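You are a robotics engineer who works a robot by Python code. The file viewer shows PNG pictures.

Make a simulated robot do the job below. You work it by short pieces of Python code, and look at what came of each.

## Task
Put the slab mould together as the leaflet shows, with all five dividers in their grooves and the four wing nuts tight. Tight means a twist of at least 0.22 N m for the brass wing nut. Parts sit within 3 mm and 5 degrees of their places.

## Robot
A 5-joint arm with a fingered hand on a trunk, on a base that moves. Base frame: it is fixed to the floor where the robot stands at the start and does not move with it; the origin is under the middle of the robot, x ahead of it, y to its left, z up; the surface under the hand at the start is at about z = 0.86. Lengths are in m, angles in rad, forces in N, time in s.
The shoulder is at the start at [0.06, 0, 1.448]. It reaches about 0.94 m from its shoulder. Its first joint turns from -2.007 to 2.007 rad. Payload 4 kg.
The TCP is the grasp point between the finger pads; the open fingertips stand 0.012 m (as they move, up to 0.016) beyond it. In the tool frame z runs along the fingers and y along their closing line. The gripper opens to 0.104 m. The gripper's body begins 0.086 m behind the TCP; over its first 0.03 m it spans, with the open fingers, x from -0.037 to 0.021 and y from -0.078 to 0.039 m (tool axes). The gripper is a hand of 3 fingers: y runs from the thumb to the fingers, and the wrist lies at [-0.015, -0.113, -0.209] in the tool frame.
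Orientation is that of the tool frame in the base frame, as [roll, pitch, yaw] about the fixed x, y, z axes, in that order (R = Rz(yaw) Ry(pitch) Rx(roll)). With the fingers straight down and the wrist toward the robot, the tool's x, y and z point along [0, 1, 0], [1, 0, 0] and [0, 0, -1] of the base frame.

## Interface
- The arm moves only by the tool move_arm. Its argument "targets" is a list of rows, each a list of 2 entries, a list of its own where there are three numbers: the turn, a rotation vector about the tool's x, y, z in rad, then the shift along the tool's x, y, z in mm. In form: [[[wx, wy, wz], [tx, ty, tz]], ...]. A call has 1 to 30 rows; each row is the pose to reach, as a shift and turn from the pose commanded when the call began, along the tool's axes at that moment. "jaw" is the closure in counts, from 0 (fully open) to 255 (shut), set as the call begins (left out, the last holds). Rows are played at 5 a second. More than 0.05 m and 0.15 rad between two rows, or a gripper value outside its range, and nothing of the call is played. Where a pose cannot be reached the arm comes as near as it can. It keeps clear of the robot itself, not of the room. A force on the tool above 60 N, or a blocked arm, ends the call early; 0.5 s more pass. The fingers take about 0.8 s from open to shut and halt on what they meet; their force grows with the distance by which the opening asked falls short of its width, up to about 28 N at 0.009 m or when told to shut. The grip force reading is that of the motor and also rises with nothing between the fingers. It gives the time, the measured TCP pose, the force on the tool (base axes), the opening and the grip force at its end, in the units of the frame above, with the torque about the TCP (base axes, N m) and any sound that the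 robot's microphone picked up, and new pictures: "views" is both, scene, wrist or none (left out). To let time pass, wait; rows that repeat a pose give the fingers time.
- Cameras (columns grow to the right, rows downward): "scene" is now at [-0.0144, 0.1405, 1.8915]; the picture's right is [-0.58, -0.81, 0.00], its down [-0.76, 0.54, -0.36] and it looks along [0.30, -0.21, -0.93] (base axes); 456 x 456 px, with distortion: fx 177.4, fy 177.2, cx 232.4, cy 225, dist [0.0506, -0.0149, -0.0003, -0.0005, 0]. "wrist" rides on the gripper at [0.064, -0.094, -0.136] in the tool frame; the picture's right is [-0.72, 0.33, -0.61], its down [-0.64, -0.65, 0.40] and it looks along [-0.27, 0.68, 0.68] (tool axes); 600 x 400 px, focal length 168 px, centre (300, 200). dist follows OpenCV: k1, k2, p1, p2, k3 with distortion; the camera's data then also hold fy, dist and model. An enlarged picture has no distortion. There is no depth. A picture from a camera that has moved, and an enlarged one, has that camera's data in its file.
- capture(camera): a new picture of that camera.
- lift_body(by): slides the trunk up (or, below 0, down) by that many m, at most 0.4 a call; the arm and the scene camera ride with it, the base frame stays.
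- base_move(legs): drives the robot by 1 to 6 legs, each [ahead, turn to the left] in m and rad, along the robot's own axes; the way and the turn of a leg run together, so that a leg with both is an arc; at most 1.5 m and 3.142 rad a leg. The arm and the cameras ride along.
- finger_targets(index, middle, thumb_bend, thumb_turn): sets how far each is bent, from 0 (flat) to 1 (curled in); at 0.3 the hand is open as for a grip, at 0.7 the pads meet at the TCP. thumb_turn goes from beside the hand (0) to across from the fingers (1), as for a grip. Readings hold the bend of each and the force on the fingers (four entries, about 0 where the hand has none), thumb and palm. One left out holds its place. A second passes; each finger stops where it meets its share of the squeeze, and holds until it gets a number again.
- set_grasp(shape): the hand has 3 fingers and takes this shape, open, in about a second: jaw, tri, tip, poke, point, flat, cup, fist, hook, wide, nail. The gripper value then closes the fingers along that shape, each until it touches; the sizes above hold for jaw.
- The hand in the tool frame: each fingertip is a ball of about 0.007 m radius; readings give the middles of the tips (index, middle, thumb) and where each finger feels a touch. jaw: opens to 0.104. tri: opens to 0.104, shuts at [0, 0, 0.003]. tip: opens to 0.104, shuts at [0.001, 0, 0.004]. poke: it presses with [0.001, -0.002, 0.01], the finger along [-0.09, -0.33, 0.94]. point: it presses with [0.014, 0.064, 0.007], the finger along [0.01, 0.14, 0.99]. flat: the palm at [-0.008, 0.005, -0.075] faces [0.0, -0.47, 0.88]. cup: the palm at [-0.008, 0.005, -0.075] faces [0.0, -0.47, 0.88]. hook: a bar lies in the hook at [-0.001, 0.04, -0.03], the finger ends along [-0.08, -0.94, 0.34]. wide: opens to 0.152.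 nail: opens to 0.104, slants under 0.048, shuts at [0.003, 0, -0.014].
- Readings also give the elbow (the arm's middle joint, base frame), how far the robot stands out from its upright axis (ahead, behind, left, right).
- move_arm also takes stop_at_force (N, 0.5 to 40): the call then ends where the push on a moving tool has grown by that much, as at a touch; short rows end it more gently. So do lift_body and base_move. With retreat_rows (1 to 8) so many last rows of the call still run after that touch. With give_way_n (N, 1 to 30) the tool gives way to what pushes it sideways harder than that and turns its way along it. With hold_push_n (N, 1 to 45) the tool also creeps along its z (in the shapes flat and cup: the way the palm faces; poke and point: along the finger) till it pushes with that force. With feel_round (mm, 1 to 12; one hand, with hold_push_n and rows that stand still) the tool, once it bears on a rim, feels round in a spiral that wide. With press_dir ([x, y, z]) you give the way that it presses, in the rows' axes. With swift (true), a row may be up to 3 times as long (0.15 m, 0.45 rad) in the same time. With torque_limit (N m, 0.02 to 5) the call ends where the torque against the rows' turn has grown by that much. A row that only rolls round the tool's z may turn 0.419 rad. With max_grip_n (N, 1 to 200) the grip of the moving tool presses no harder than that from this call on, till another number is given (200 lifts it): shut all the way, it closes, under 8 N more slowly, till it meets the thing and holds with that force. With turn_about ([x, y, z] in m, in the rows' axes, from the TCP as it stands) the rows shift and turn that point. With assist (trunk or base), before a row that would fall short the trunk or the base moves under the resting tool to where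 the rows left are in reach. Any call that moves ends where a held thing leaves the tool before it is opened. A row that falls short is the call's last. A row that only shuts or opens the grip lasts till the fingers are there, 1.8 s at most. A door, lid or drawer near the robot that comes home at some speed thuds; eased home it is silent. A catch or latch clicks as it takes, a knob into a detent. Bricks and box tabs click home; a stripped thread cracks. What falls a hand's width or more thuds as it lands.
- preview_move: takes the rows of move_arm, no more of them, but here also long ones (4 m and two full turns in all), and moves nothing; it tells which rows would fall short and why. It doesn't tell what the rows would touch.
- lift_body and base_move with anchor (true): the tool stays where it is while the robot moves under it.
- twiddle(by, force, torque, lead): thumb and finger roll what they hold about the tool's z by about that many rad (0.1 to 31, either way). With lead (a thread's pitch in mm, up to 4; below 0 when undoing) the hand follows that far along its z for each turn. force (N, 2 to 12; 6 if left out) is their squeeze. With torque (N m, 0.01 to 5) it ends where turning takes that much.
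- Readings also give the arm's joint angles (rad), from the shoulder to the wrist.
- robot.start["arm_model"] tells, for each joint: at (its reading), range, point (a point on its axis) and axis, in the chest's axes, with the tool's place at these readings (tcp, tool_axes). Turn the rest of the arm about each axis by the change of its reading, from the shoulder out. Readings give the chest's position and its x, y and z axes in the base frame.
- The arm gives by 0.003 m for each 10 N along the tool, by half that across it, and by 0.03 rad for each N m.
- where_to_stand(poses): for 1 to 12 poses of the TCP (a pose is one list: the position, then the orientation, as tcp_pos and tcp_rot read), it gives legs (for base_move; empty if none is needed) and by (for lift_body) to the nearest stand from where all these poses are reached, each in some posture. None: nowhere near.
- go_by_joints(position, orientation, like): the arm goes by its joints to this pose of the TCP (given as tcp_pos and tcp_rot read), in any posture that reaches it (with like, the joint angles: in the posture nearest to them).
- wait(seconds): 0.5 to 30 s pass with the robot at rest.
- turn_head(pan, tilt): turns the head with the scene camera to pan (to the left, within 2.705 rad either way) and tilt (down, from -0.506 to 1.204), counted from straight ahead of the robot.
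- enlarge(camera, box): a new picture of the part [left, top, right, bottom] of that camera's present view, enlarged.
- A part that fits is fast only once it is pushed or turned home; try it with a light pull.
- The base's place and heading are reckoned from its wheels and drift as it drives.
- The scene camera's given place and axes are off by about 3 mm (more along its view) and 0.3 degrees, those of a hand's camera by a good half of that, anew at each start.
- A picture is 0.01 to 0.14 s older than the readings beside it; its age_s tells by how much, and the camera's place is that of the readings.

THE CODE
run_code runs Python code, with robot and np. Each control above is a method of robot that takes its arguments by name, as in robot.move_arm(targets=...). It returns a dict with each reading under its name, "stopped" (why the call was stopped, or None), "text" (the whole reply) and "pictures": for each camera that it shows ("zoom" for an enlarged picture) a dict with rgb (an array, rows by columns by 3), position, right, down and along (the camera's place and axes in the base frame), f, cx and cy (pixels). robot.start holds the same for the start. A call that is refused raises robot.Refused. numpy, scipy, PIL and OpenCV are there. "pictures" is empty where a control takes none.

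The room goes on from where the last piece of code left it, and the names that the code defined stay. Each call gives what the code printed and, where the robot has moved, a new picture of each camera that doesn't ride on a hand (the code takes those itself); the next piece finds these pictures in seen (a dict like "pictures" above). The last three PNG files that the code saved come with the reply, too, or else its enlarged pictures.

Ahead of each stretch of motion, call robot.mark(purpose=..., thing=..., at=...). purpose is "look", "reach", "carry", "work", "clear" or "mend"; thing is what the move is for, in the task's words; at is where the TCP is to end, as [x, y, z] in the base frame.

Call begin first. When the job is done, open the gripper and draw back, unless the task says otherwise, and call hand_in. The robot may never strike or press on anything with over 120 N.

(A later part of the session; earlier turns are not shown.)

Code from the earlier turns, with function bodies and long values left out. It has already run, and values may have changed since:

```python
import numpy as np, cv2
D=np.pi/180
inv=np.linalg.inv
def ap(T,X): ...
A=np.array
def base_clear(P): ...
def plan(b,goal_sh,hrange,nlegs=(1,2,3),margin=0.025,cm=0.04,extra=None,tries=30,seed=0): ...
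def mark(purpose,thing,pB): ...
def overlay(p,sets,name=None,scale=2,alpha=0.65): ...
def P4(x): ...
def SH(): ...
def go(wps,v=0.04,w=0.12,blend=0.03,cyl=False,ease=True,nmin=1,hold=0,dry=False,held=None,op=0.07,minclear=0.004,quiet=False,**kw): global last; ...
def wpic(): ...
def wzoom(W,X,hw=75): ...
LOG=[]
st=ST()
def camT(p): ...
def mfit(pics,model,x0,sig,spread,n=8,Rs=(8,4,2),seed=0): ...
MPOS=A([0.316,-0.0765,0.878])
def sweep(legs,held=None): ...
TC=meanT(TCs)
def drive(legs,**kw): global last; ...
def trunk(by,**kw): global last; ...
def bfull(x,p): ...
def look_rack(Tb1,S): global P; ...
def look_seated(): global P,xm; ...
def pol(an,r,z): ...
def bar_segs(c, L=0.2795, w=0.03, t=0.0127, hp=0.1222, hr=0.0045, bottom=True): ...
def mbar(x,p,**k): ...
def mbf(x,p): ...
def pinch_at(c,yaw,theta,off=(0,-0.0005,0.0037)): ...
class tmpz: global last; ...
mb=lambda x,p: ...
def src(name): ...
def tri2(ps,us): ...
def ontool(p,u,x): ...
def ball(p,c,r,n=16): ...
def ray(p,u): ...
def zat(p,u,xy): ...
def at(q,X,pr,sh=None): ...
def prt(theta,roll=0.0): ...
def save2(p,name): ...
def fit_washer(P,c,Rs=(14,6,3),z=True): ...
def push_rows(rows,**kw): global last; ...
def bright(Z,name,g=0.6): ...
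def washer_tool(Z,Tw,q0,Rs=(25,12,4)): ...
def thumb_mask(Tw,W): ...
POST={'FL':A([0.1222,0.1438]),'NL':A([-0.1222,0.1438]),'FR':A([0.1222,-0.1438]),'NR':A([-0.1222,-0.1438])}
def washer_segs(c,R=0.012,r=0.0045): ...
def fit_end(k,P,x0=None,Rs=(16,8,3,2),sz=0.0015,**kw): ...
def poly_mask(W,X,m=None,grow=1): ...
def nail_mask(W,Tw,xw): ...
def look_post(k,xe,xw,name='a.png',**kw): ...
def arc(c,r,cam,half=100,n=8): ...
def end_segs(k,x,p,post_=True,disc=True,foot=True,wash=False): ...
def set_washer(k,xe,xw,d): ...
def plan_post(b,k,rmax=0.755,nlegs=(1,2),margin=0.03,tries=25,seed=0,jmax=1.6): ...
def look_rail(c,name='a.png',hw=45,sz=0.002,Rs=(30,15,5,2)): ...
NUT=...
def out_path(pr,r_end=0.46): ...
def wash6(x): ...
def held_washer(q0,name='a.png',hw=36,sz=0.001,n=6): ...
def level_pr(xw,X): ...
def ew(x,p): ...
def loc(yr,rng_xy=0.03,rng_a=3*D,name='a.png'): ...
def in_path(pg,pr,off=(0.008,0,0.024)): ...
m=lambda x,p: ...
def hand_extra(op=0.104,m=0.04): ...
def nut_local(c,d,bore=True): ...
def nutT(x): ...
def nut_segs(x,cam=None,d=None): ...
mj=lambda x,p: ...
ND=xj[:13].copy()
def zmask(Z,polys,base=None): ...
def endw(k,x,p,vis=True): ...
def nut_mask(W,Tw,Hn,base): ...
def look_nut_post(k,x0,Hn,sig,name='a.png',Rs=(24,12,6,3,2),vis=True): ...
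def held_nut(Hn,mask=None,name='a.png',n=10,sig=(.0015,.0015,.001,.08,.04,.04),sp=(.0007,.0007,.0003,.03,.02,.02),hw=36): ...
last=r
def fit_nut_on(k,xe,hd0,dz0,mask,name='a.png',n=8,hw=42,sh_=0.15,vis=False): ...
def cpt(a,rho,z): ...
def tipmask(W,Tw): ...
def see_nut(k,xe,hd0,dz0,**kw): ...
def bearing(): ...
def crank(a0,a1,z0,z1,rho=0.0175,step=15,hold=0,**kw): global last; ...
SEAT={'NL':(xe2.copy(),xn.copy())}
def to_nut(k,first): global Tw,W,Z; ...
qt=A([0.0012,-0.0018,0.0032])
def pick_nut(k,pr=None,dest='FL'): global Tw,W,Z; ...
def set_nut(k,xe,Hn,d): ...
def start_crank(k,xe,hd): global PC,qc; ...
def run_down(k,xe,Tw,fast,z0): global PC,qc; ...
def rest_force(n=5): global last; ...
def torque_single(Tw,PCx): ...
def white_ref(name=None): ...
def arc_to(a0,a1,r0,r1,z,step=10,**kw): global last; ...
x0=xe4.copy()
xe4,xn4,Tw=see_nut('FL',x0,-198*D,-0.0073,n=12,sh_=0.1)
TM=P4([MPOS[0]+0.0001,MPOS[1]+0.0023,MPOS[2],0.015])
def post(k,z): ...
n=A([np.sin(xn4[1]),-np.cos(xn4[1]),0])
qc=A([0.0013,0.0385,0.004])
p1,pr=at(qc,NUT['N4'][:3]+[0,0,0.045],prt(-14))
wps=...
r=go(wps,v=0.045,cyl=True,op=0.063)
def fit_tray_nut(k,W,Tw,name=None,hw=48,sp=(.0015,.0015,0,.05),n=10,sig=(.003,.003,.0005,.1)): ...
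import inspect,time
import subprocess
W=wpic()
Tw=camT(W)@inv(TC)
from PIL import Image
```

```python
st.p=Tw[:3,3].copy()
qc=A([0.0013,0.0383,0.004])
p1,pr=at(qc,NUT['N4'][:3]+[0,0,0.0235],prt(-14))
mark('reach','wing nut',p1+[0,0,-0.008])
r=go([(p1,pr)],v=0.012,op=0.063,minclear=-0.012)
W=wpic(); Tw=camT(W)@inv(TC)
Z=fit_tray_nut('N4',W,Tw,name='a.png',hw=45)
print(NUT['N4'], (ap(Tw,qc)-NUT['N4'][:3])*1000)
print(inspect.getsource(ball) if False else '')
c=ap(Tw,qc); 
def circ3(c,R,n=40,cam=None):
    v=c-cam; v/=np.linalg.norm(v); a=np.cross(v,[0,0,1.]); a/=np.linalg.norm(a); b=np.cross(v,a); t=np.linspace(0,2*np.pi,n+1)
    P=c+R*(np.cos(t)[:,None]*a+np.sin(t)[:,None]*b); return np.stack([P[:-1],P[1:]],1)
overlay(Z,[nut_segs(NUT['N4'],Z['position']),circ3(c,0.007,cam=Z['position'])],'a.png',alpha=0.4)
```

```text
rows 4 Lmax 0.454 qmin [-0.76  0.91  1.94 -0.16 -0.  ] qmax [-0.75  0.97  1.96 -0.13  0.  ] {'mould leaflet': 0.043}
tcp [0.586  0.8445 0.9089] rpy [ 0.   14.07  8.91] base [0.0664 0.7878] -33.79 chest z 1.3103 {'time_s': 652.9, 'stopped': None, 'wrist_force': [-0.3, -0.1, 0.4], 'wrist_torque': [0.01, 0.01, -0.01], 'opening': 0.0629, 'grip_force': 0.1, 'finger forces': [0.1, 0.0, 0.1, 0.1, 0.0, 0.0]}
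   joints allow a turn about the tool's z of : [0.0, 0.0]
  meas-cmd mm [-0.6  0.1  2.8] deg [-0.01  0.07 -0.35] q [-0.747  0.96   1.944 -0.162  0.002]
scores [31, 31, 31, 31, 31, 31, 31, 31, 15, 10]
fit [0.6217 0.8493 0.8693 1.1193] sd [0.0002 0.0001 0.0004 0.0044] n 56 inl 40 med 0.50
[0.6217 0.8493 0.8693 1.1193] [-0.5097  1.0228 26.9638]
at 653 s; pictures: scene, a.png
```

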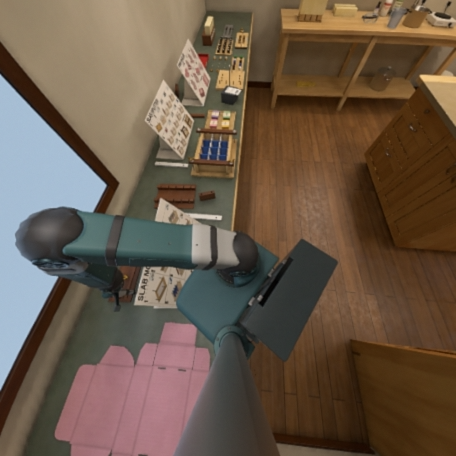

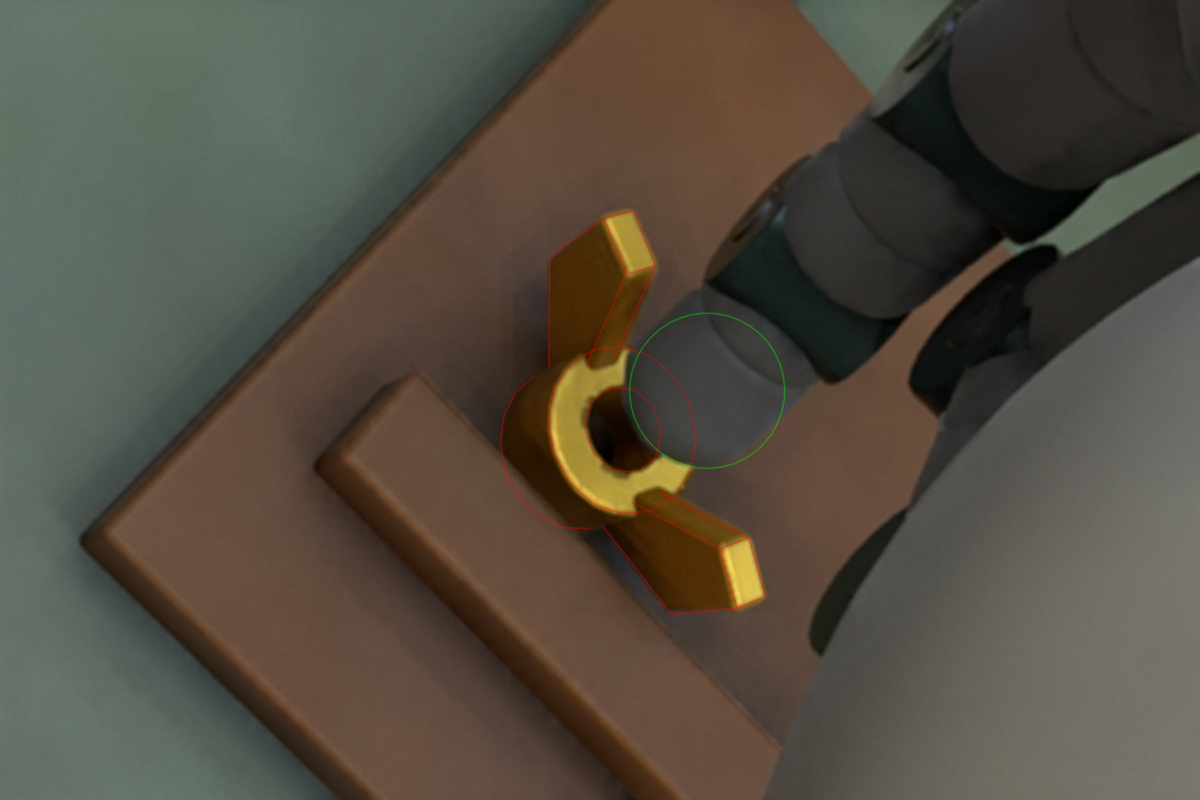

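```python
e=ap(Tw,qc)-NUT['N4'][:3]
d=A([-e[0],-e[1]-0.0005,0.0155-e[2]])
r=go([(st.p+[d[0],d[1],d[2]*0.5],None),(st.p+d+[0,0,-0.002],None)],v=0.003,op=0.063,stop_at_force=1.5,ease=False,blend=0.001,minclear=-0.012)
print(last.get('touch'))
W=wpic(); Tw=camT(W)@inv(TC)
Z=fit_tray_nut('N4',W,Tw,name='a.png',hw=45)
print(NUT['N4'], (ap(Tw,qc)-NUT['N4'][:3])*1000)
overlay(Z,[nut_segs(NUT['N4'],Z['position']),circ3(ap(Tw,qc),0.007,cam=Z['position'])],'a.png',alpha=0.4)
```

```text
rows 5 Lmax 0.460 qmin [-0.75  0.97  1.92 -0.18  0.  ] qmax [-0.75  1.    1.93 -0.17  0.  ] {'mould leaflet': 0.039}
tcp [0.5854 0.8416 0.8981] rpy [-0.   13.96  8.91] base [0.0663 0.7877] -33.79 chest z 1.3103 {'time_s': 654.5, 'stopped': "stopped in row 5: the force on the tool changed by as much as was asked; the commanded pose now lies on the row's line, as far along as the tool got", 'wrist_force': [0.4, -0.1, 0.7], 'wrist_torque': [-0.02, 0.0, -0.01], 'opening': 0.0629, 'grip_force': 0.1, 'finger forces': [0.8, 0.1, 0.0, 0.0, 0.0, 0.0]}
   touch : [[-0.0051, 0.0411, 0.0116], None, None]
   joints allow a turn about the tool's z of : [0.0, 0.0]
   stopped in row 5 : the force on the tool changed by as much as was asked; the commanded pose now lies on the row's line, as far along as the tool got
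  meas-cmd mm [0. 0. 0.] deg [-0.01 -0.    0.  ] q [-0.745  0.986  1.93  -0.175  0.   ]
[[-0.0051, 0.0411, 0.0116], None, None]
scores [25, 25, 25, 25, 25, 25, 25, 25, 25, 13]
fit [0.6218 0.8495 0.8691 1.119 ] sd [0.0002 0.0001 0.0004 0.0046] n 48 inl 38 med 0.52
[0.6218 0.8495 0.8691 1.119 ] [ 0.4368 -0.9569 16.4028]
at 654 s; pictures: scene, a.png
```

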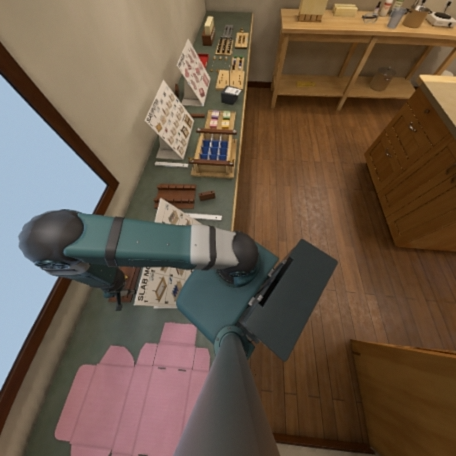

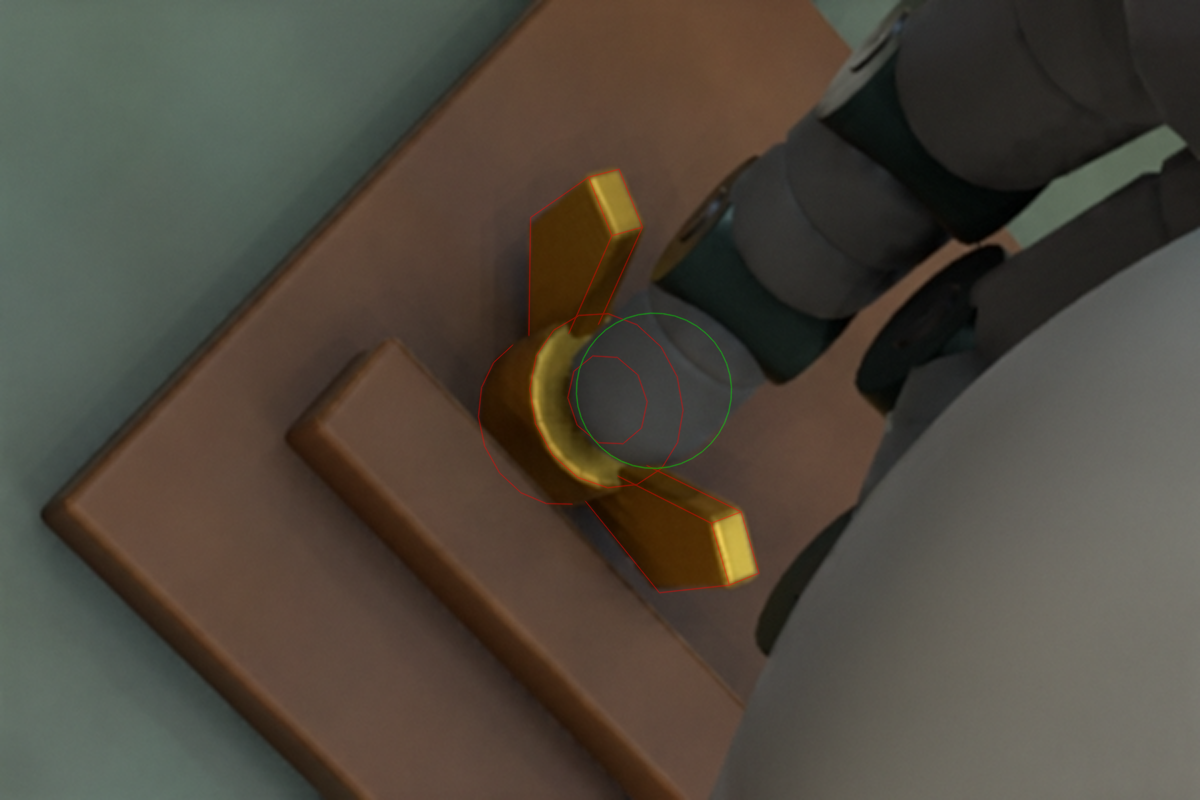

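```python
mark('work','wing nut',st.p+[0.027,0,0])
r=go([(st.p+[0.003,0,-0.0002],None),(st.p+[0.027,-0.001,-0.0003],None)],v=0.004,op=0.063,stop_at_force=4,ease=False,blend=0.001,minclear=-0.012)
print(last.get('touch'))
W=wpic(); Tw=camT(W)@inv(TC)
NUT['N4'][:2]=ap(Tw,qc)[:2]
Z=fit_tray_nut('N4',W,Tw,name='a.png',hw=60,sp=(.0015,.0015,0,.15),n=16,sig=(.003,.003,.0005,.2))
print(NUT['N4'],NUT['N4'][3]/D, (ap(Tw,qc)-NUT['N4'][:3])*1000)
```

```text
rows 7 Lmax 0.480 qmin [-0.74  0.99  1.84 -0.17  0.  ] qmax [-0.74  1.01  1.92 -0.11  0.  ] {'mould leaflet': 0.042, 'wall': 0.089, 'frame': 0.098}
tcp [0.6138 0.8411 0.8978] rpy [ 0.12 13.84  8.02] base [0.0661 0.7876] -33.79 chest z 1.3103 {'time_s': 656.3, 'stopped': None, 'wrist_force': [-1.0, 1.2, 3.7], 'wrist_torque': [-0.04, -0.05, 0.04], 'opening': 0.0636, 'grip_force': 0.2, 'finger forces': [3.7, 0.0, 0.1, 0.1, 0.0, 0.1]}
   touch : [[-0.0016, 0.0407, 0.0109], None, None]
   joints allow a turn about the tool's z of : [0.0, 0.0]
  meas-cmd mm [1.4 0.5 0. ] deg [ 0.12 -0.1  -0.33] q [-0.733  1.014  1.838 -0.113  0.005]
[[-0.0016, 0.0407, 0.0109], None, None]
scores [31, 31, 31, 11, 11, 11, 11, 11, 11, 11, 10, 10, 10, 9, 9, 9]
fit [0.6455 0.849  0.8691 1.0574] sd [0.0002 0.0001 0.0004 0.0071] n 46 inl 40 med 0.28
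[0.6455 0.849  0.8691 1.0574] 60.585937184236734 [ 3.361  -1.4655 16.862 ]
at 656 s; pictures: scene, a.png
```

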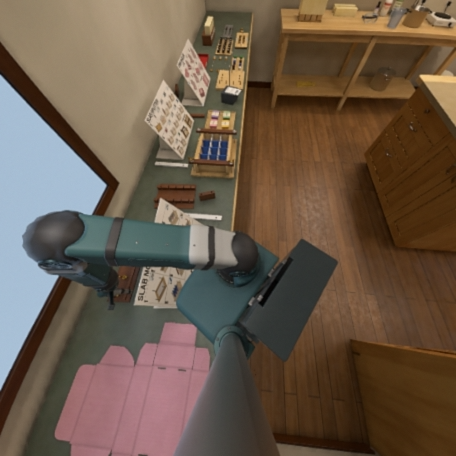

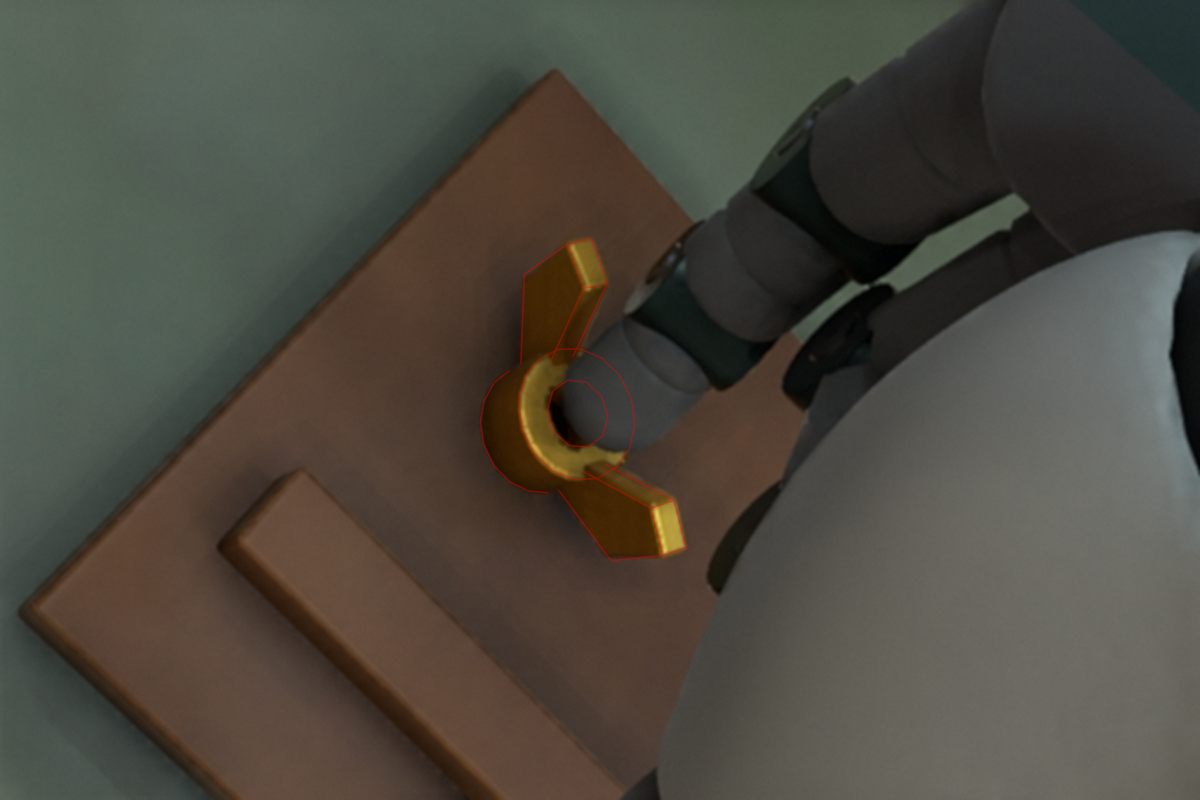

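```python
st.p=Tw[:3,3].copy()
pg,pr=at(qt,NUT['N4'][:3]+[0,0,0.0085],prt(1.5))
mark('reach','wing nut',pg)
r=go([(st.p+[-0.001,0,0.008],None),(st.p+[0.001,0,0.018],None)],v=0.01,op=0.063,quiet=True,ease=False,blend=0.003)
r=go([(pg+[0,0,0.030],pr)],v=0.012,w=0.08,op=0.063,jaw=186,minclear=-0.012,nmin=4)
W=wpic(); Tw=camT(W)@inv(TC)
Z=fit_tray_nut('N4',W,Tw,name='a.png',hw=48)
print(NUT['N4'],NUT['N4'][3]/D, (ap(Tw,qt)-NUT['N4'][:3])*1000)
```

```text
rows 5 Lmax 0.473 qmin [-0.74  0.97  1.87 -0.46  0.  ] qmax [-0.74  1.02  1.91 -0.13  0.  ] {'mould leaflet': 0.038, 'wall': 0.061, 'frame': 0.074}
tcp [0.6483 0.8465 0.9098] rpy [ 0.06 -1.41  8.28] base [0.0663 0.7877] -33.79 chest z 1.3103 {'time_s': 658.6, 'stopped': None, 'wrist_force': [-0.8, 0.5, 0.5], 'wrist_torque': [-0.02, 0.04, -0.02], 'opening': 0.0306, 'grip_force': 0.2, 'finger forces': [0.1, 0.0, 0.1, 0.0, 0.0, 0.1]}
   joints allow a turn about the tool's z of : [0.0, 0.0]
  meas-cmd mm [ 0.9 -1.5 -1.1] deg [ 0.04  0.1  -0.32] q [-0.735  1.023  1.904 -0.456  0.002]
scores [24, 24, 14, 14, 14, 13, 10, 10, 9, 9]
fit [0.648  0.8466 0.8693 1.0572] sd [0.0003 0.0001 0.0004 0.009 ] n 48 inl 36 med 0.59
[0.648  0.8466 0.8693 1.0572] 60.57340551424217 [-2.4076 -0.7107 38.8543]
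at 659 s; pictures: scene, a.png
```

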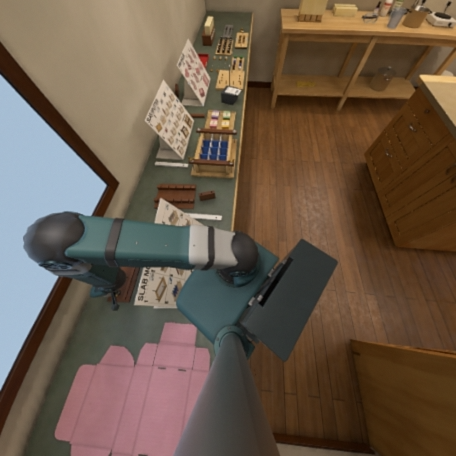

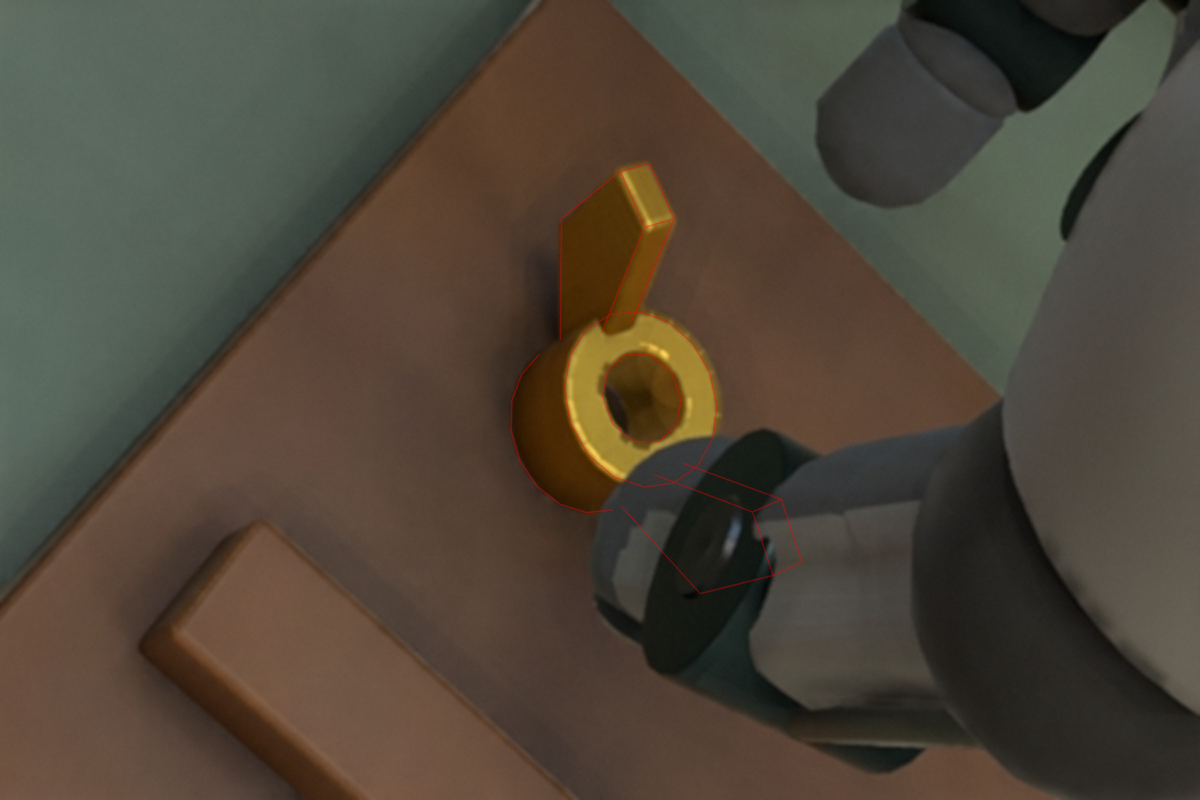

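```python
Hn,W,Tw=pick_nut('N4',dest='NR')
```

```text
rows 6 Lmax 0.478 qmin [-0.73  1.03  1.85 -0.48 -0.  ] qmax [-0.73  1.11  1.9  -0.46  0.  ] {'mould leaflet': 0.032, 'wall': 0.065, 'frame': 0.081}
tcp [0.6491 0.8467 0.8807] rpy [ 0.06 -1.41  8.28] base [0.0662 0.7877] -33.79 chest z 1.3104 {'time_s': 660.0, 'stopped': None, 'wrist_force': [-1.2, 0.0, 3.4], 'wrist_torque': [0.08, 0.09, 0.0], 'opening': 0.0304, 'grip_force': 0.1, 'finger forces': [0.0, 0.0, 0.0, 0.1, 3.5, 0.1]}
   touch : [None, None, [0.0042, -0.026, 0.0117]]
   joints allow a turn about the tool's z of : [0.0, 0.0]
  meas-cmd mm [-0.8  1.  -0.4] deg [ 0.04  0.1  -0.03] q [-0.737  1.108  1.845 -0.482  0.003]
scores [21, 18, 17, 11, 10, 5]
fit [0.6477 0.8492 0.8698 1.0639] sd [0.0004 0.0002 0.0005 0.0072] n 43 inl 27 med 0.43
[ 0.0019 -0.0017  0.0039]
tcp [0.6489 0.8479 0.8802] rpy [ 0.23 -1.29  8.33] base [0.0661 0.7861] -33.79 chest z 1.3092 {'time_s': 660.7, 'stopped': None, 'wrist_force': [-2.4, 1.3, 7.1], 'wrist_torque': [0.15, 0.13, 0.0], 'opening': 0.0199, 'grip_force': 0.1, 'finger forces': [0.2, 0.0, 0.0, 0.1, 7.1, 0.0]}
   touch : [None, None, [0.0032, -0.0235, 0.0121]]
   joints allow a turn about the tool's z of : [0.0, 0.0]
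rows 5 Lmax 0.476 qmin [-0.74  0.99  1.86 -0.48  0.  ] qmax [-0.74  1.09  1.91 -0.44  0.  ] {'mould leaflet': 0.033, 'wall': 0.065, 'frame': 0.072}
tcp [0.6506 0.8479 0.9181] rpy [ 0.17 -1.41  8.27] base [0.0666 0.7864] -33.79 chest z 1.3099 {'time_s': 662.3, 'stopped': None, 'wrist_force': [-0.1, -0.5, -1.2], 'wrist_torque': [0.0, -0.01, 0.0], 'opening': 0.0126, 'grip_force': 3.4, 'finger forces': [2.8, 0.0, 0.0, 0.0, 2.9, 0.0]}
   touch : [[-0.0024, 0.0056, 0.0036], None, [-0.0013, -0.0103, 0.0026]]
   joints allow a turn about the tool's z of : [0.0, 0.0]
  meas-cmd mm [ 0.7  1.5 -2.3] deg [ 0.16  0.11 -0.11] q [-0.738  1.002  1.908 -0.438  0.005]
nut [13, 10, 9, 8, 8] foot in hand [-0.2 -3.4 11.7] axis [ 0.007 -0.029  1.   ] hd 61 tilt [ 0.6 -0.3]
at 662 s; pictures: scene, b.png, a.png
```

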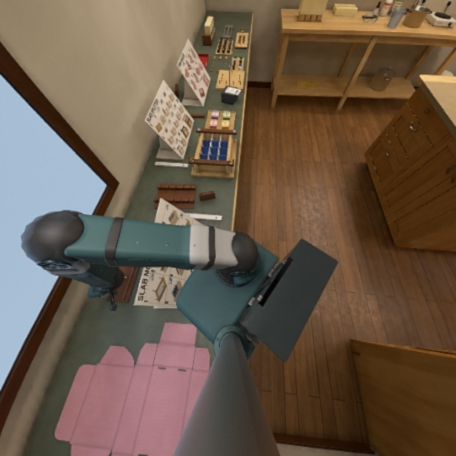

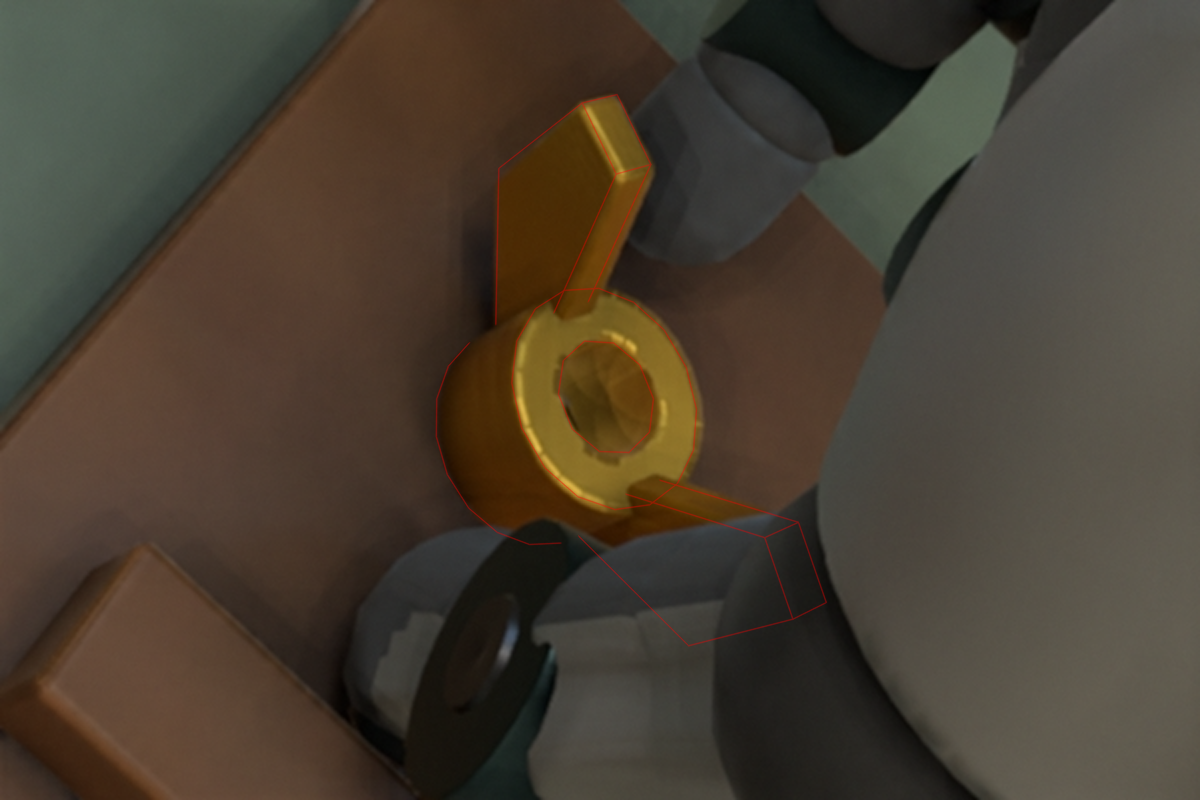

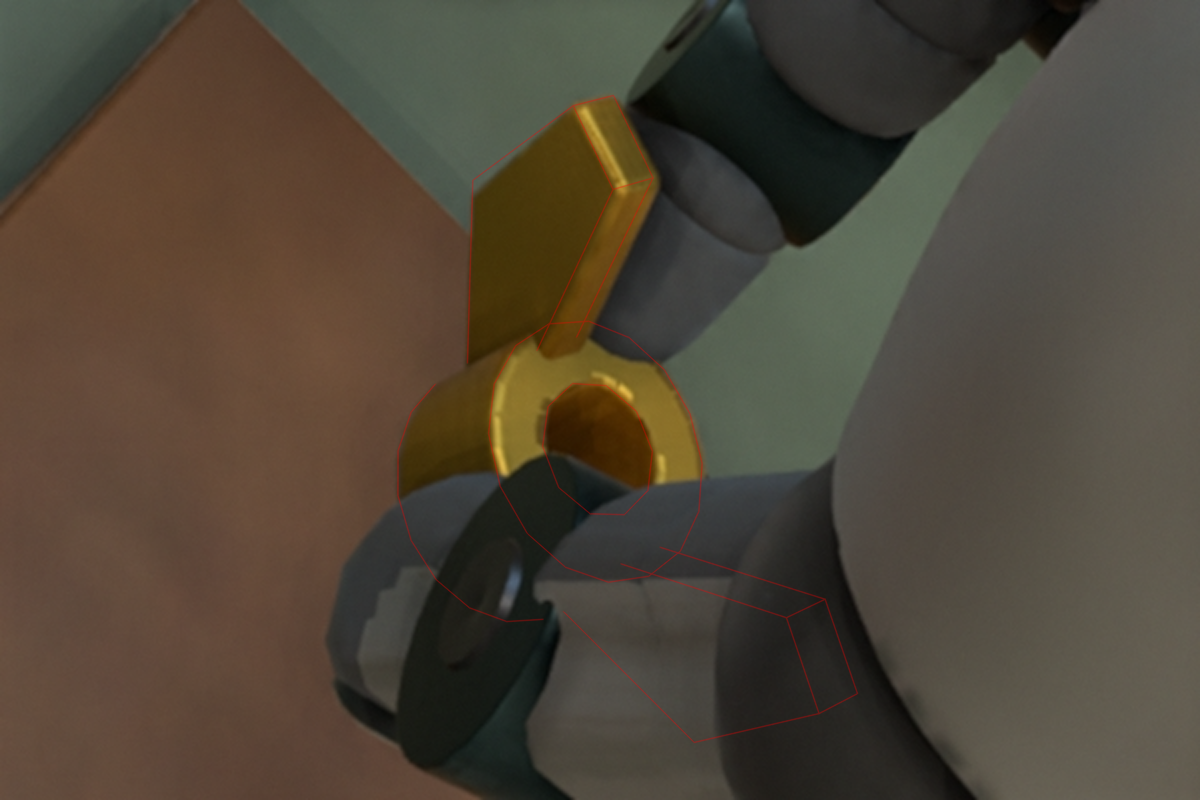

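```python
Hn,W,Tw=held_nut(Hn,n=24,sig=(.002,.002,.0012,.1,.1,.1),sp=(.0008,.0008,.0004,.05,.06,.06))
legs=plan_post(st.base,'NR',rmax=0.75,margin=0.04)
print(legs)
```

```text
nut [13, 13, 13, 13, 13] foot in hand [-0.3 -3.5 11.8] axis [ 0.006 -0.036  0.999] hd 61 tilt [ 0.8 -0. ]
NR legs [[-0.26, -1.077], [0.581, -0.364]] end [-0.198  0.455] hd -116.3 clear 0.030 col 0.040 cost 6.2 r 0.750 j1 -1.06
[[-0.2603 -1.0765]
 [ 0.5805 -0.3641]]
at 662 s; pictures: a.png
```

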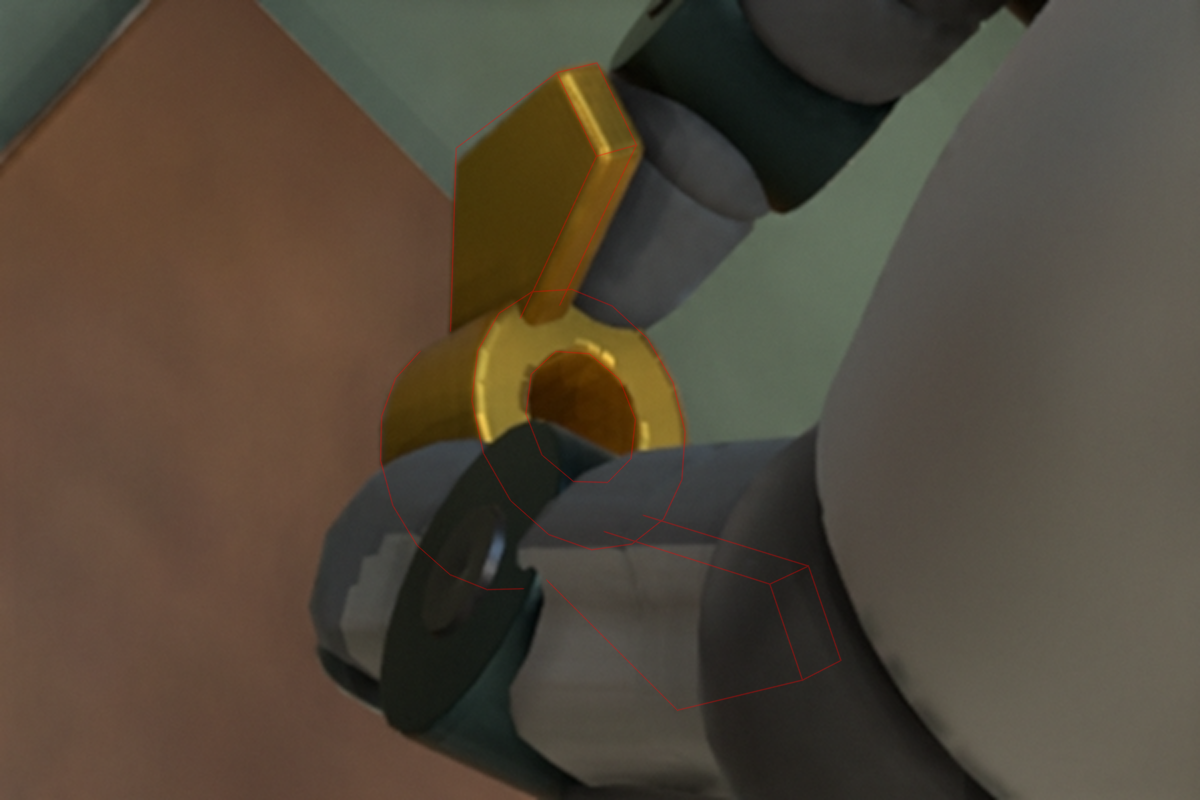

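```python
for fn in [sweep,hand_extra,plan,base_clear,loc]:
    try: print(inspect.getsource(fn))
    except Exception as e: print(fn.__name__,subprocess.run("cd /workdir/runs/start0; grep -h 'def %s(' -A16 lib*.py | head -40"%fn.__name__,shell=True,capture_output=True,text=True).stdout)
print([t[:300] for t in LOG if 'leg' in t][-4:])
```

```text
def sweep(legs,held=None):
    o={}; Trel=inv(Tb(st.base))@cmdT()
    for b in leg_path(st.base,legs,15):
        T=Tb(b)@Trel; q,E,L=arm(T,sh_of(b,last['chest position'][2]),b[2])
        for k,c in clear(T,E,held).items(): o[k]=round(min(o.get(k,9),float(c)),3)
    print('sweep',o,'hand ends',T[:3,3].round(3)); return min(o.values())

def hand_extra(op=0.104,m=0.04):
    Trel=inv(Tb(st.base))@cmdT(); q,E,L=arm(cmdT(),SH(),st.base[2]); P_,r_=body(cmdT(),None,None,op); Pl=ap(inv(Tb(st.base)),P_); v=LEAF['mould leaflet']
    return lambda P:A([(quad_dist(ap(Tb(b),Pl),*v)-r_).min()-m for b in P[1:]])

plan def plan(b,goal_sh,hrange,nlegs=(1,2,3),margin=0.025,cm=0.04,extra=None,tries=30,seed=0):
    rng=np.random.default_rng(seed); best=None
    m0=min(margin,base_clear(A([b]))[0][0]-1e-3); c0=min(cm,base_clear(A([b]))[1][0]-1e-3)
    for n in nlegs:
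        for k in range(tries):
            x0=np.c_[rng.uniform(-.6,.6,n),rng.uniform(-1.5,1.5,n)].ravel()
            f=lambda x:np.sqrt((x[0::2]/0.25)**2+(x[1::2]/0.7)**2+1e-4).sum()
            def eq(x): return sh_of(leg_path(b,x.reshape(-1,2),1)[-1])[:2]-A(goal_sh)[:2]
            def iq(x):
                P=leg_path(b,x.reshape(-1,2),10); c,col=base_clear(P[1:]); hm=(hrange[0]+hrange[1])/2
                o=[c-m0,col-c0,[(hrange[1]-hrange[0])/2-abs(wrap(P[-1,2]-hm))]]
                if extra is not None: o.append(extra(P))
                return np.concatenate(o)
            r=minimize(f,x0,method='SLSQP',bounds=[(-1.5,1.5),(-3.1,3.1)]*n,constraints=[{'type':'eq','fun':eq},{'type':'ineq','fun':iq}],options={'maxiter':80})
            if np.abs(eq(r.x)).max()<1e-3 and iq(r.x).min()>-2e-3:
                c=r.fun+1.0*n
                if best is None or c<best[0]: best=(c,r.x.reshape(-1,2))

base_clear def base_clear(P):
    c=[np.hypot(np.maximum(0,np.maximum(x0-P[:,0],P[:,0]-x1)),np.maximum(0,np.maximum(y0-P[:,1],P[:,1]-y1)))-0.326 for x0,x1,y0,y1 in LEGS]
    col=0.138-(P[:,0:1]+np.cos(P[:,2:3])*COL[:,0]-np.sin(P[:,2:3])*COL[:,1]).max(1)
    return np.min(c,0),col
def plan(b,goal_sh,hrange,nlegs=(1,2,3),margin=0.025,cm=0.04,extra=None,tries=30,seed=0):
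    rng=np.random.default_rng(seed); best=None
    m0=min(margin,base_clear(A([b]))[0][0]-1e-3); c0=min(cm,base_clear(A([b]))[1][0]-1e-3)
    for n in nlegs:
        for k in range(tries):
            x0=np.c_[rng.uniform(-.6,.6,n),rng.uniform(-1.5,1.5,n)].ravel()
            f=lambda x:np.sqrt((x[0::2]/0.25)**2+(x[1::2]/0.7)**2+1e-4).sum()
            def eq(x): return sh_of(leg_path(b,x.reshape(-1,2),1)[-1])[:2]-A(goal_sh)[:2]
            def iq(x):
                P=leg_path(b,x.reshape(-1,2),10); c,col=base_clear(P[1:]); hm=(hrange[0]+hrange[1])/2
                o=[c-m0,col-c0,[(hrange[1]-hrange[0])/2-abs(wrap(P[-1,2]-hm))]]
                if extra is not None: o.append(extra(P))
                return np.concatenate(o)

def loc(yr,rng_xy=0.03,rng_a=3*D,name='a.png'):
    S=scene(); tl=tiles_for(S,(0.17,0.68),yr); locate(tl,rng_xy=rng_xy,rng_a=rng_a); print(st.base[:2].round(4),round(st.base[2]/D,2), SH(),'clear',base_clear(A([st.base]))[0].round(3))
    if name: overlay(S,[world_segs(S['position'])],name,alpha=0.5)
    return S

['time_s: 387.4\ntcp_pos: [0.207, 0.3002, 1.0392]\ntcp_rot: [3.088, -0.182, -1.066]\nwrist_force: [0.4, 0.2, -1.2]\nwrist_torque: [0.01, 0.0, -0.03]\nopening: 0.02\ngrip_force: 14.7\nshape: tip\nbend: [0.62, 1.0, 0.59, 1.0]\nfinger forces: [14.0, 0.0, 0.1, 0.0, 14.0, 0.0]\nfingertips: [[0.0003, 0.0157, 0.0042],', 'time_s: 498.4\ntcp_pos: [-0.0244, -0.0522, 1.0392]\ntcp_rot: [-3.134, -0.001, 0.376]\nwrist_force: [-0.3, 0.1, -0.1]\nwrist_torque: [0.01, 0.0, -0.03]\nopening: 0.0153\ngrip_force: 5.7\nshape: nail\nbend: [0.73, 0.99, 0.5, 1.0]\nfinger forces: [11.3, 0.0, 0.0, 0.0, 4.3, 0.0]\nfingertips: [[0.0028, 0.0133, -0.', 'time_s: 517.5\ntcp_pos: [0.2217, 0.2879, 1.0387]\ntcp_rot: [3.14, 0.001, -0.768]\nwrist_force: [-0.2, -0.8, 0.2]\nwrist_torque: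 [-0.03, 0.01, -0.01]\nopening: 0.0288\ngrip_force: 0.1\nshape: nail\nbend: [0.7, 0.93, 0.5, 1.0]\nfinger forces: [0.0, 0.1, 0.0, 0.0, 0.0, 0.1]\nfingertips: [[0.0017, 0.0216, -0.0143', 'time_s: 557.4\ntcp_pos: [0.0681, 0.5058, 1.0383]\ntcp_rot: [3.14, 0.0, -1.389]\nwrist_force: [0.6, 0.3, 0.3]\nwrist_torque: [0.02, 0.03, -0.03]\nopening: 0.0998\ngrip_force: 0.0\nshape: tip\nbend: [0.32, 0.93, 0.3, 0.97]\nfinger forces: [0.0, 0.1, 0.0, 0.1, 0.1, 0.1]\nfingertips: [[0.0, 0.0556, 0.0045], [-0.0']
at 662 s; pictures: none, as the robot has not moved
```

```python
print({k:post(k,0.0948).round(4) for k in POST})
legs=plan(st.base,[-0.300,0.315],(30*D,60*D),nlegs=(2,),margin=0.04,cm=0.04,tries=14)
print(legs)
sh=SH(); hd=st.base[2]/D
wps=[(A([st.p[0]-0.003,st.p[1]-0.005,0.955]),st.pr),(pol(-22,0.54,1.0),prt(1.5)),(pol(-40,0.57,1.03),prt(1.5)),(pol(-62,0.53,1.04),prt(1.5)),(pol(hd-90,0.44,1.04),prt(1.5))]
go(wps,v=0.05,cyl=True,op=0.02,blend=0.03,dry=True)
```

```text
{'FL': array([0.4361, 0.0714, 0.9728]), 'NL': array([0.1918, 0.0678, 0.9728]), 'FR': array([ 0.4404, -0.2162,  0.9728]), 'NR': array([ 0.1961, -0.2198,  0.9728])}
legs [[-0.098, 1.584], [-0.592, 0.053]] end [-0.33   0.263] hd 60.0 clear 0.028 col 0.040 cost 6.7
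[[-0.0981  1.5844]
 [-0.5924  0.0526]]
rows 27 Lmax 0.454 qmin [-0.73  0.53  1.94 -0.44 -0.  ] qmax [ 1.61  0.94  2.38 -0.21  0.  ] {'mould leaflet': 0.023, 'wall': 0.063, 'frame': 0.057}
every row is in reach
fingertips at the last pose, as now bent (base frame): [[0.037, 0.501, 1.035], [0.05, 0.513, 1.092], [0.063, 0.507, 1.035]]
at 662 s; pictures: scene
```

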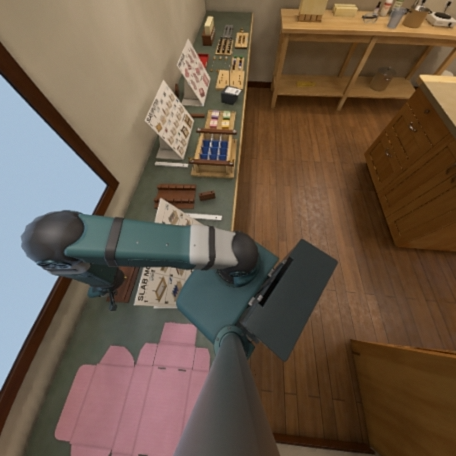

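```python
mark('carry','wing nut',post('NR',0.10))
r=go(wps,v=0.05,cyl=True,op=0.02,blend=0.03)
sweep(legs)
legs2=plan(st.base,[-0.300,0.315],(25*D,62*D),nlegs=(2,),margin=0.04,cm=0.04,tries=14,extra=hand_extra(op=0.02,m=0.035))
sweep(legs2)
```

```text
rows 27 Lmax 0.454 qmin [-0.73  0.53  1.94 -0.44 -0.  ] qmax [ 1.61  0.94  2.38 -0.21  0.  ] {'mould leaflet': 0.023, 'wall': 0.063, 'frame': 0.057}
tcp [-0.1293  0.3892  1.0369] rpy [  -0.23   -1.64 -125.62] base [0.0663 0.7861] -33.79 chest z 1.3099 {'time_s': 668.3, 'stopped': None, 'wrist_force': [-0.3, 0.8, 0.6], 'wrist_torque': [-0.03, -0.01, -0.01], 'opening': 0.0106, 'grip_force': 3.6, 'finger forces': [3.0, 0.1, 0.0, 0.0, 2.8, 0.0]}
   touch : [[-0.0003, 0.0058, 0.0043], None, [-0.0013, -0.0096, 0.0033]]
   joints allow a turn about the tool's z of : [0.0, 0.0]
  meas-cmd mm [-0.3  2.5 -3.1] deg [0.02 0.27 0.14] q [ 1.607  0.539  2.388 -0.457 -0.003]
sweep {'mould leaflet': -0.004, 'splitter leaflet': 0.444, 'mailer leaflet': 0.813, 'wall': 0.334, 'frame': 0.328} hand ends [0.081 0.095 1.04 ]
legs [[-0.181, 1.723], [-0.538, -0.051]] end [-0.328  0.262] hd 62.0 clear 0.030 col 0.040 cost 6.7
sweep {'mould leaflet': 0.02, 'splitter leaflet': 0.45, 'mailer leaflet': 0.822, 'wall': 0.375, 'frame': 0.369} hand ends [0.088 0.108 1.04 ]
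at 668 s; pictures: scene
```

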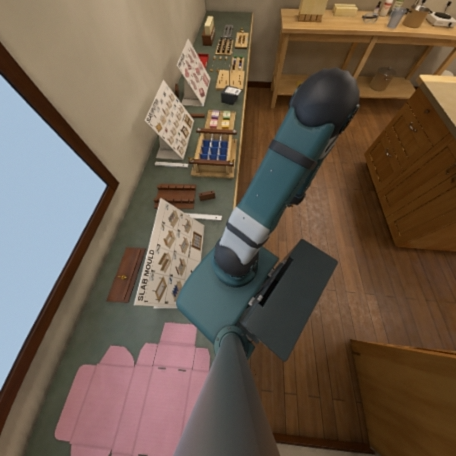

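```python
Hn2,W,Tw=held_nut(Hn,n=24,sig=(.002,.002,.0012,.15,.1,.1),sp=(.0008,.0008,.0004,.08,.06,.06))
print(last['fingertips'])
```

```text
nut [15, 15, 13, 13, 12] foot in hand [-0.8 -5.1 11.4] axis [-0.    -0.079  0.997] hd -76 tilt [2.1 2. ]
[[0.0009, 0.0103, 0.0047], [-0.0084, -0.0036, -0.0588], [-0.0002, -0.016, 0.0032]]
at 668 s; pictures: a.png
```

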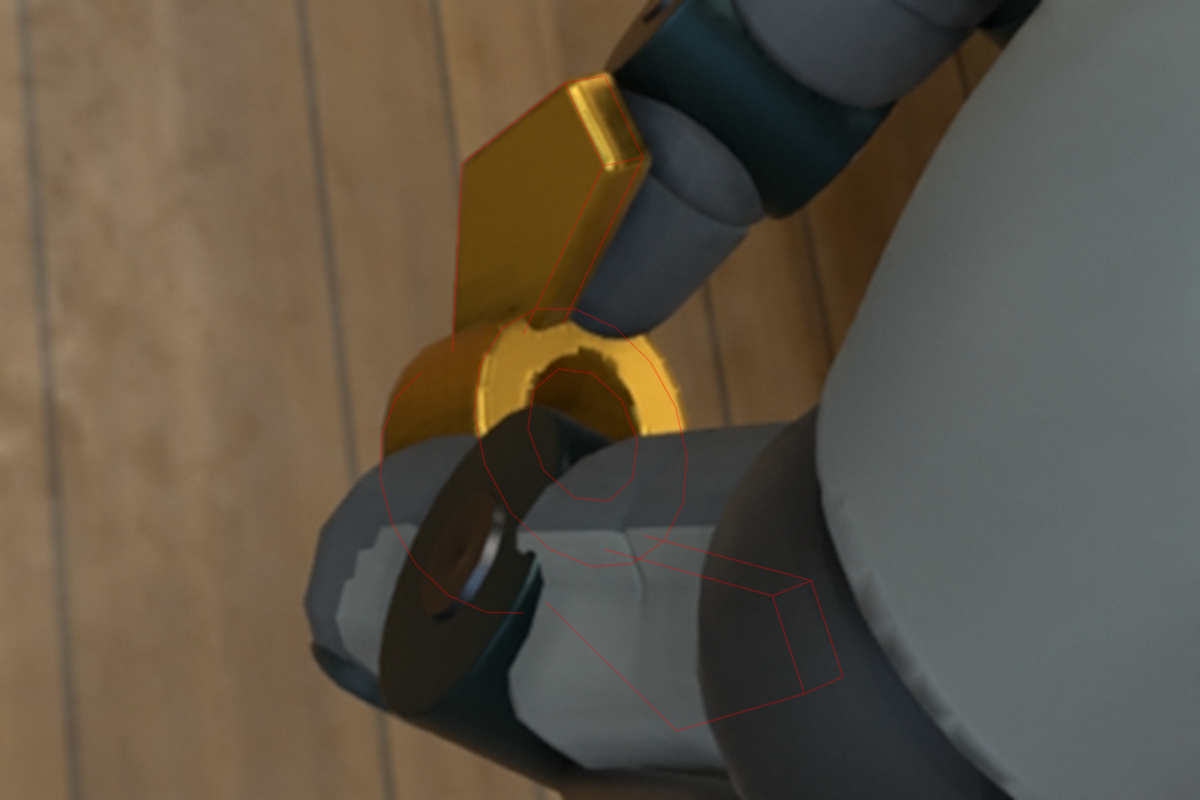

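```python
r=drive(legs2)
S=loc((-0.5,0.55),name=None)
print(np.linalg.norm(post('NR',0)[:2]-SH()[:2]))
```

```text
odometry minus plan mm [18.2  2.3] deg 1.49
tcp [0.0862 0.1089 1.0381] rpy [ -0.17  -1.52 -29.82] base [-0.3282  0.262 ] 62.00 chest z 1.309 {'time_s': 675.6, 'stopped': None, 'wrist_force': [-0.5, -0.8, -1.1], 'opening': 0.0097, 'grip_force': 3.4}
   touch : [[-0.0012, 0.0061, 0.0047], None, [-0.0015, -0.0088, 0.0031]]
   cut short : leg 1
fit [-0.0041 -0.0034  0.0046] sd [0.0002 0.0003 0.0004] n 334 inl 252 med 0.44
  seen offset mm [-4.1 -3.4] deg 0.27
[-0.324   0.2654] 61.73 [-0.2956  0.3183  1.309 ] clear [0.218]
0.7288885341477402
at 676 s; pictures: scene, 1757_zoom.png, 1758_zoom.png, 1759_zoom.png
```

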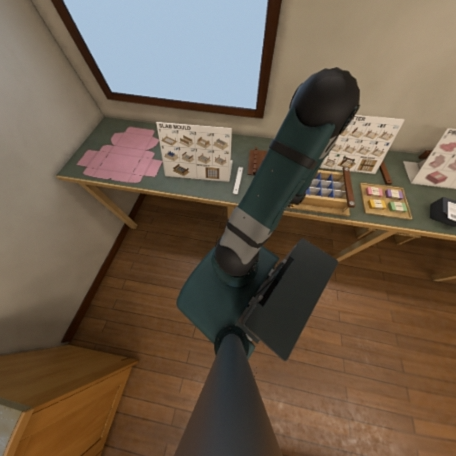

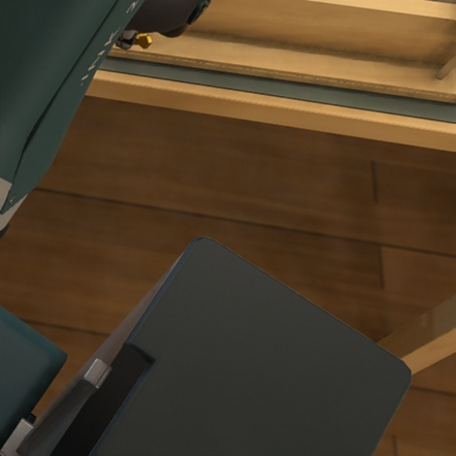

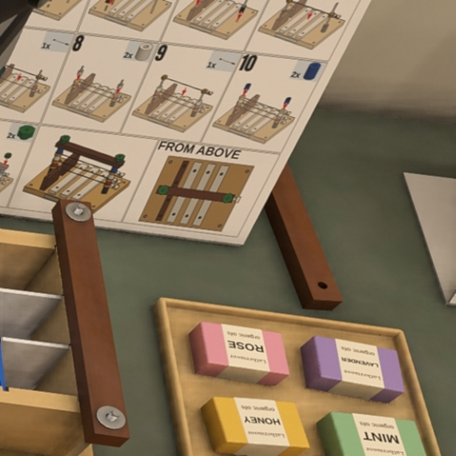

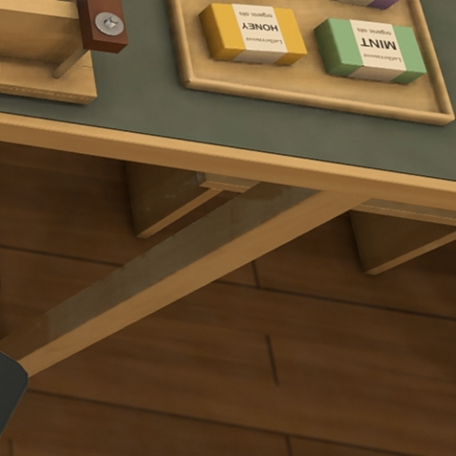

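```python
Hn2,W,Tw=held_nut(Hn,n=24,sig=(.002,.002,.0012,.15,.1,.1),sp=(.0008,.0008,.0004,.08,.06,.06))
print(last['fingertips'])
sh=SH()
p1,pr1=at(Hn[:3,3],post('NR',0.0948+0.030),prt(1.8))
go([(p1+[-0.02,0.03,0.025],pr1),(p1,pr1)],v=0.045,cyl=True,op=0.02,dry=True)
print(p1)
```

```text
nut [14, 12, 12, 12, 12] foot in hand [-0.3 -3.4 11.3] axis [ 0.019 -0.053  0.998] hd 22 tilt [1.6 0.2]
[[0.0009, 0.0103, 0.0047], [-0.0075, -0.0036, -0.0551], [-0.0008, -0.0147, 0.0024]]
rows 10 Lmax 0.618 qmin [ 1.62  0.55  1.18 -0.41 -0.  ] qmax [1.93 1.11 2.34 0.17 0.  ] {}
every row is in reach
fingertips at the last pose, as now bent (base frame): [[-0.108, -0.183, 1.01], [-0.117, -0.168, 1.068], [-0.109, -0.158, 1.01]]
[ 0.1983 -0.222   1.0147]
at 676 s; pictures: scene, a.png
```

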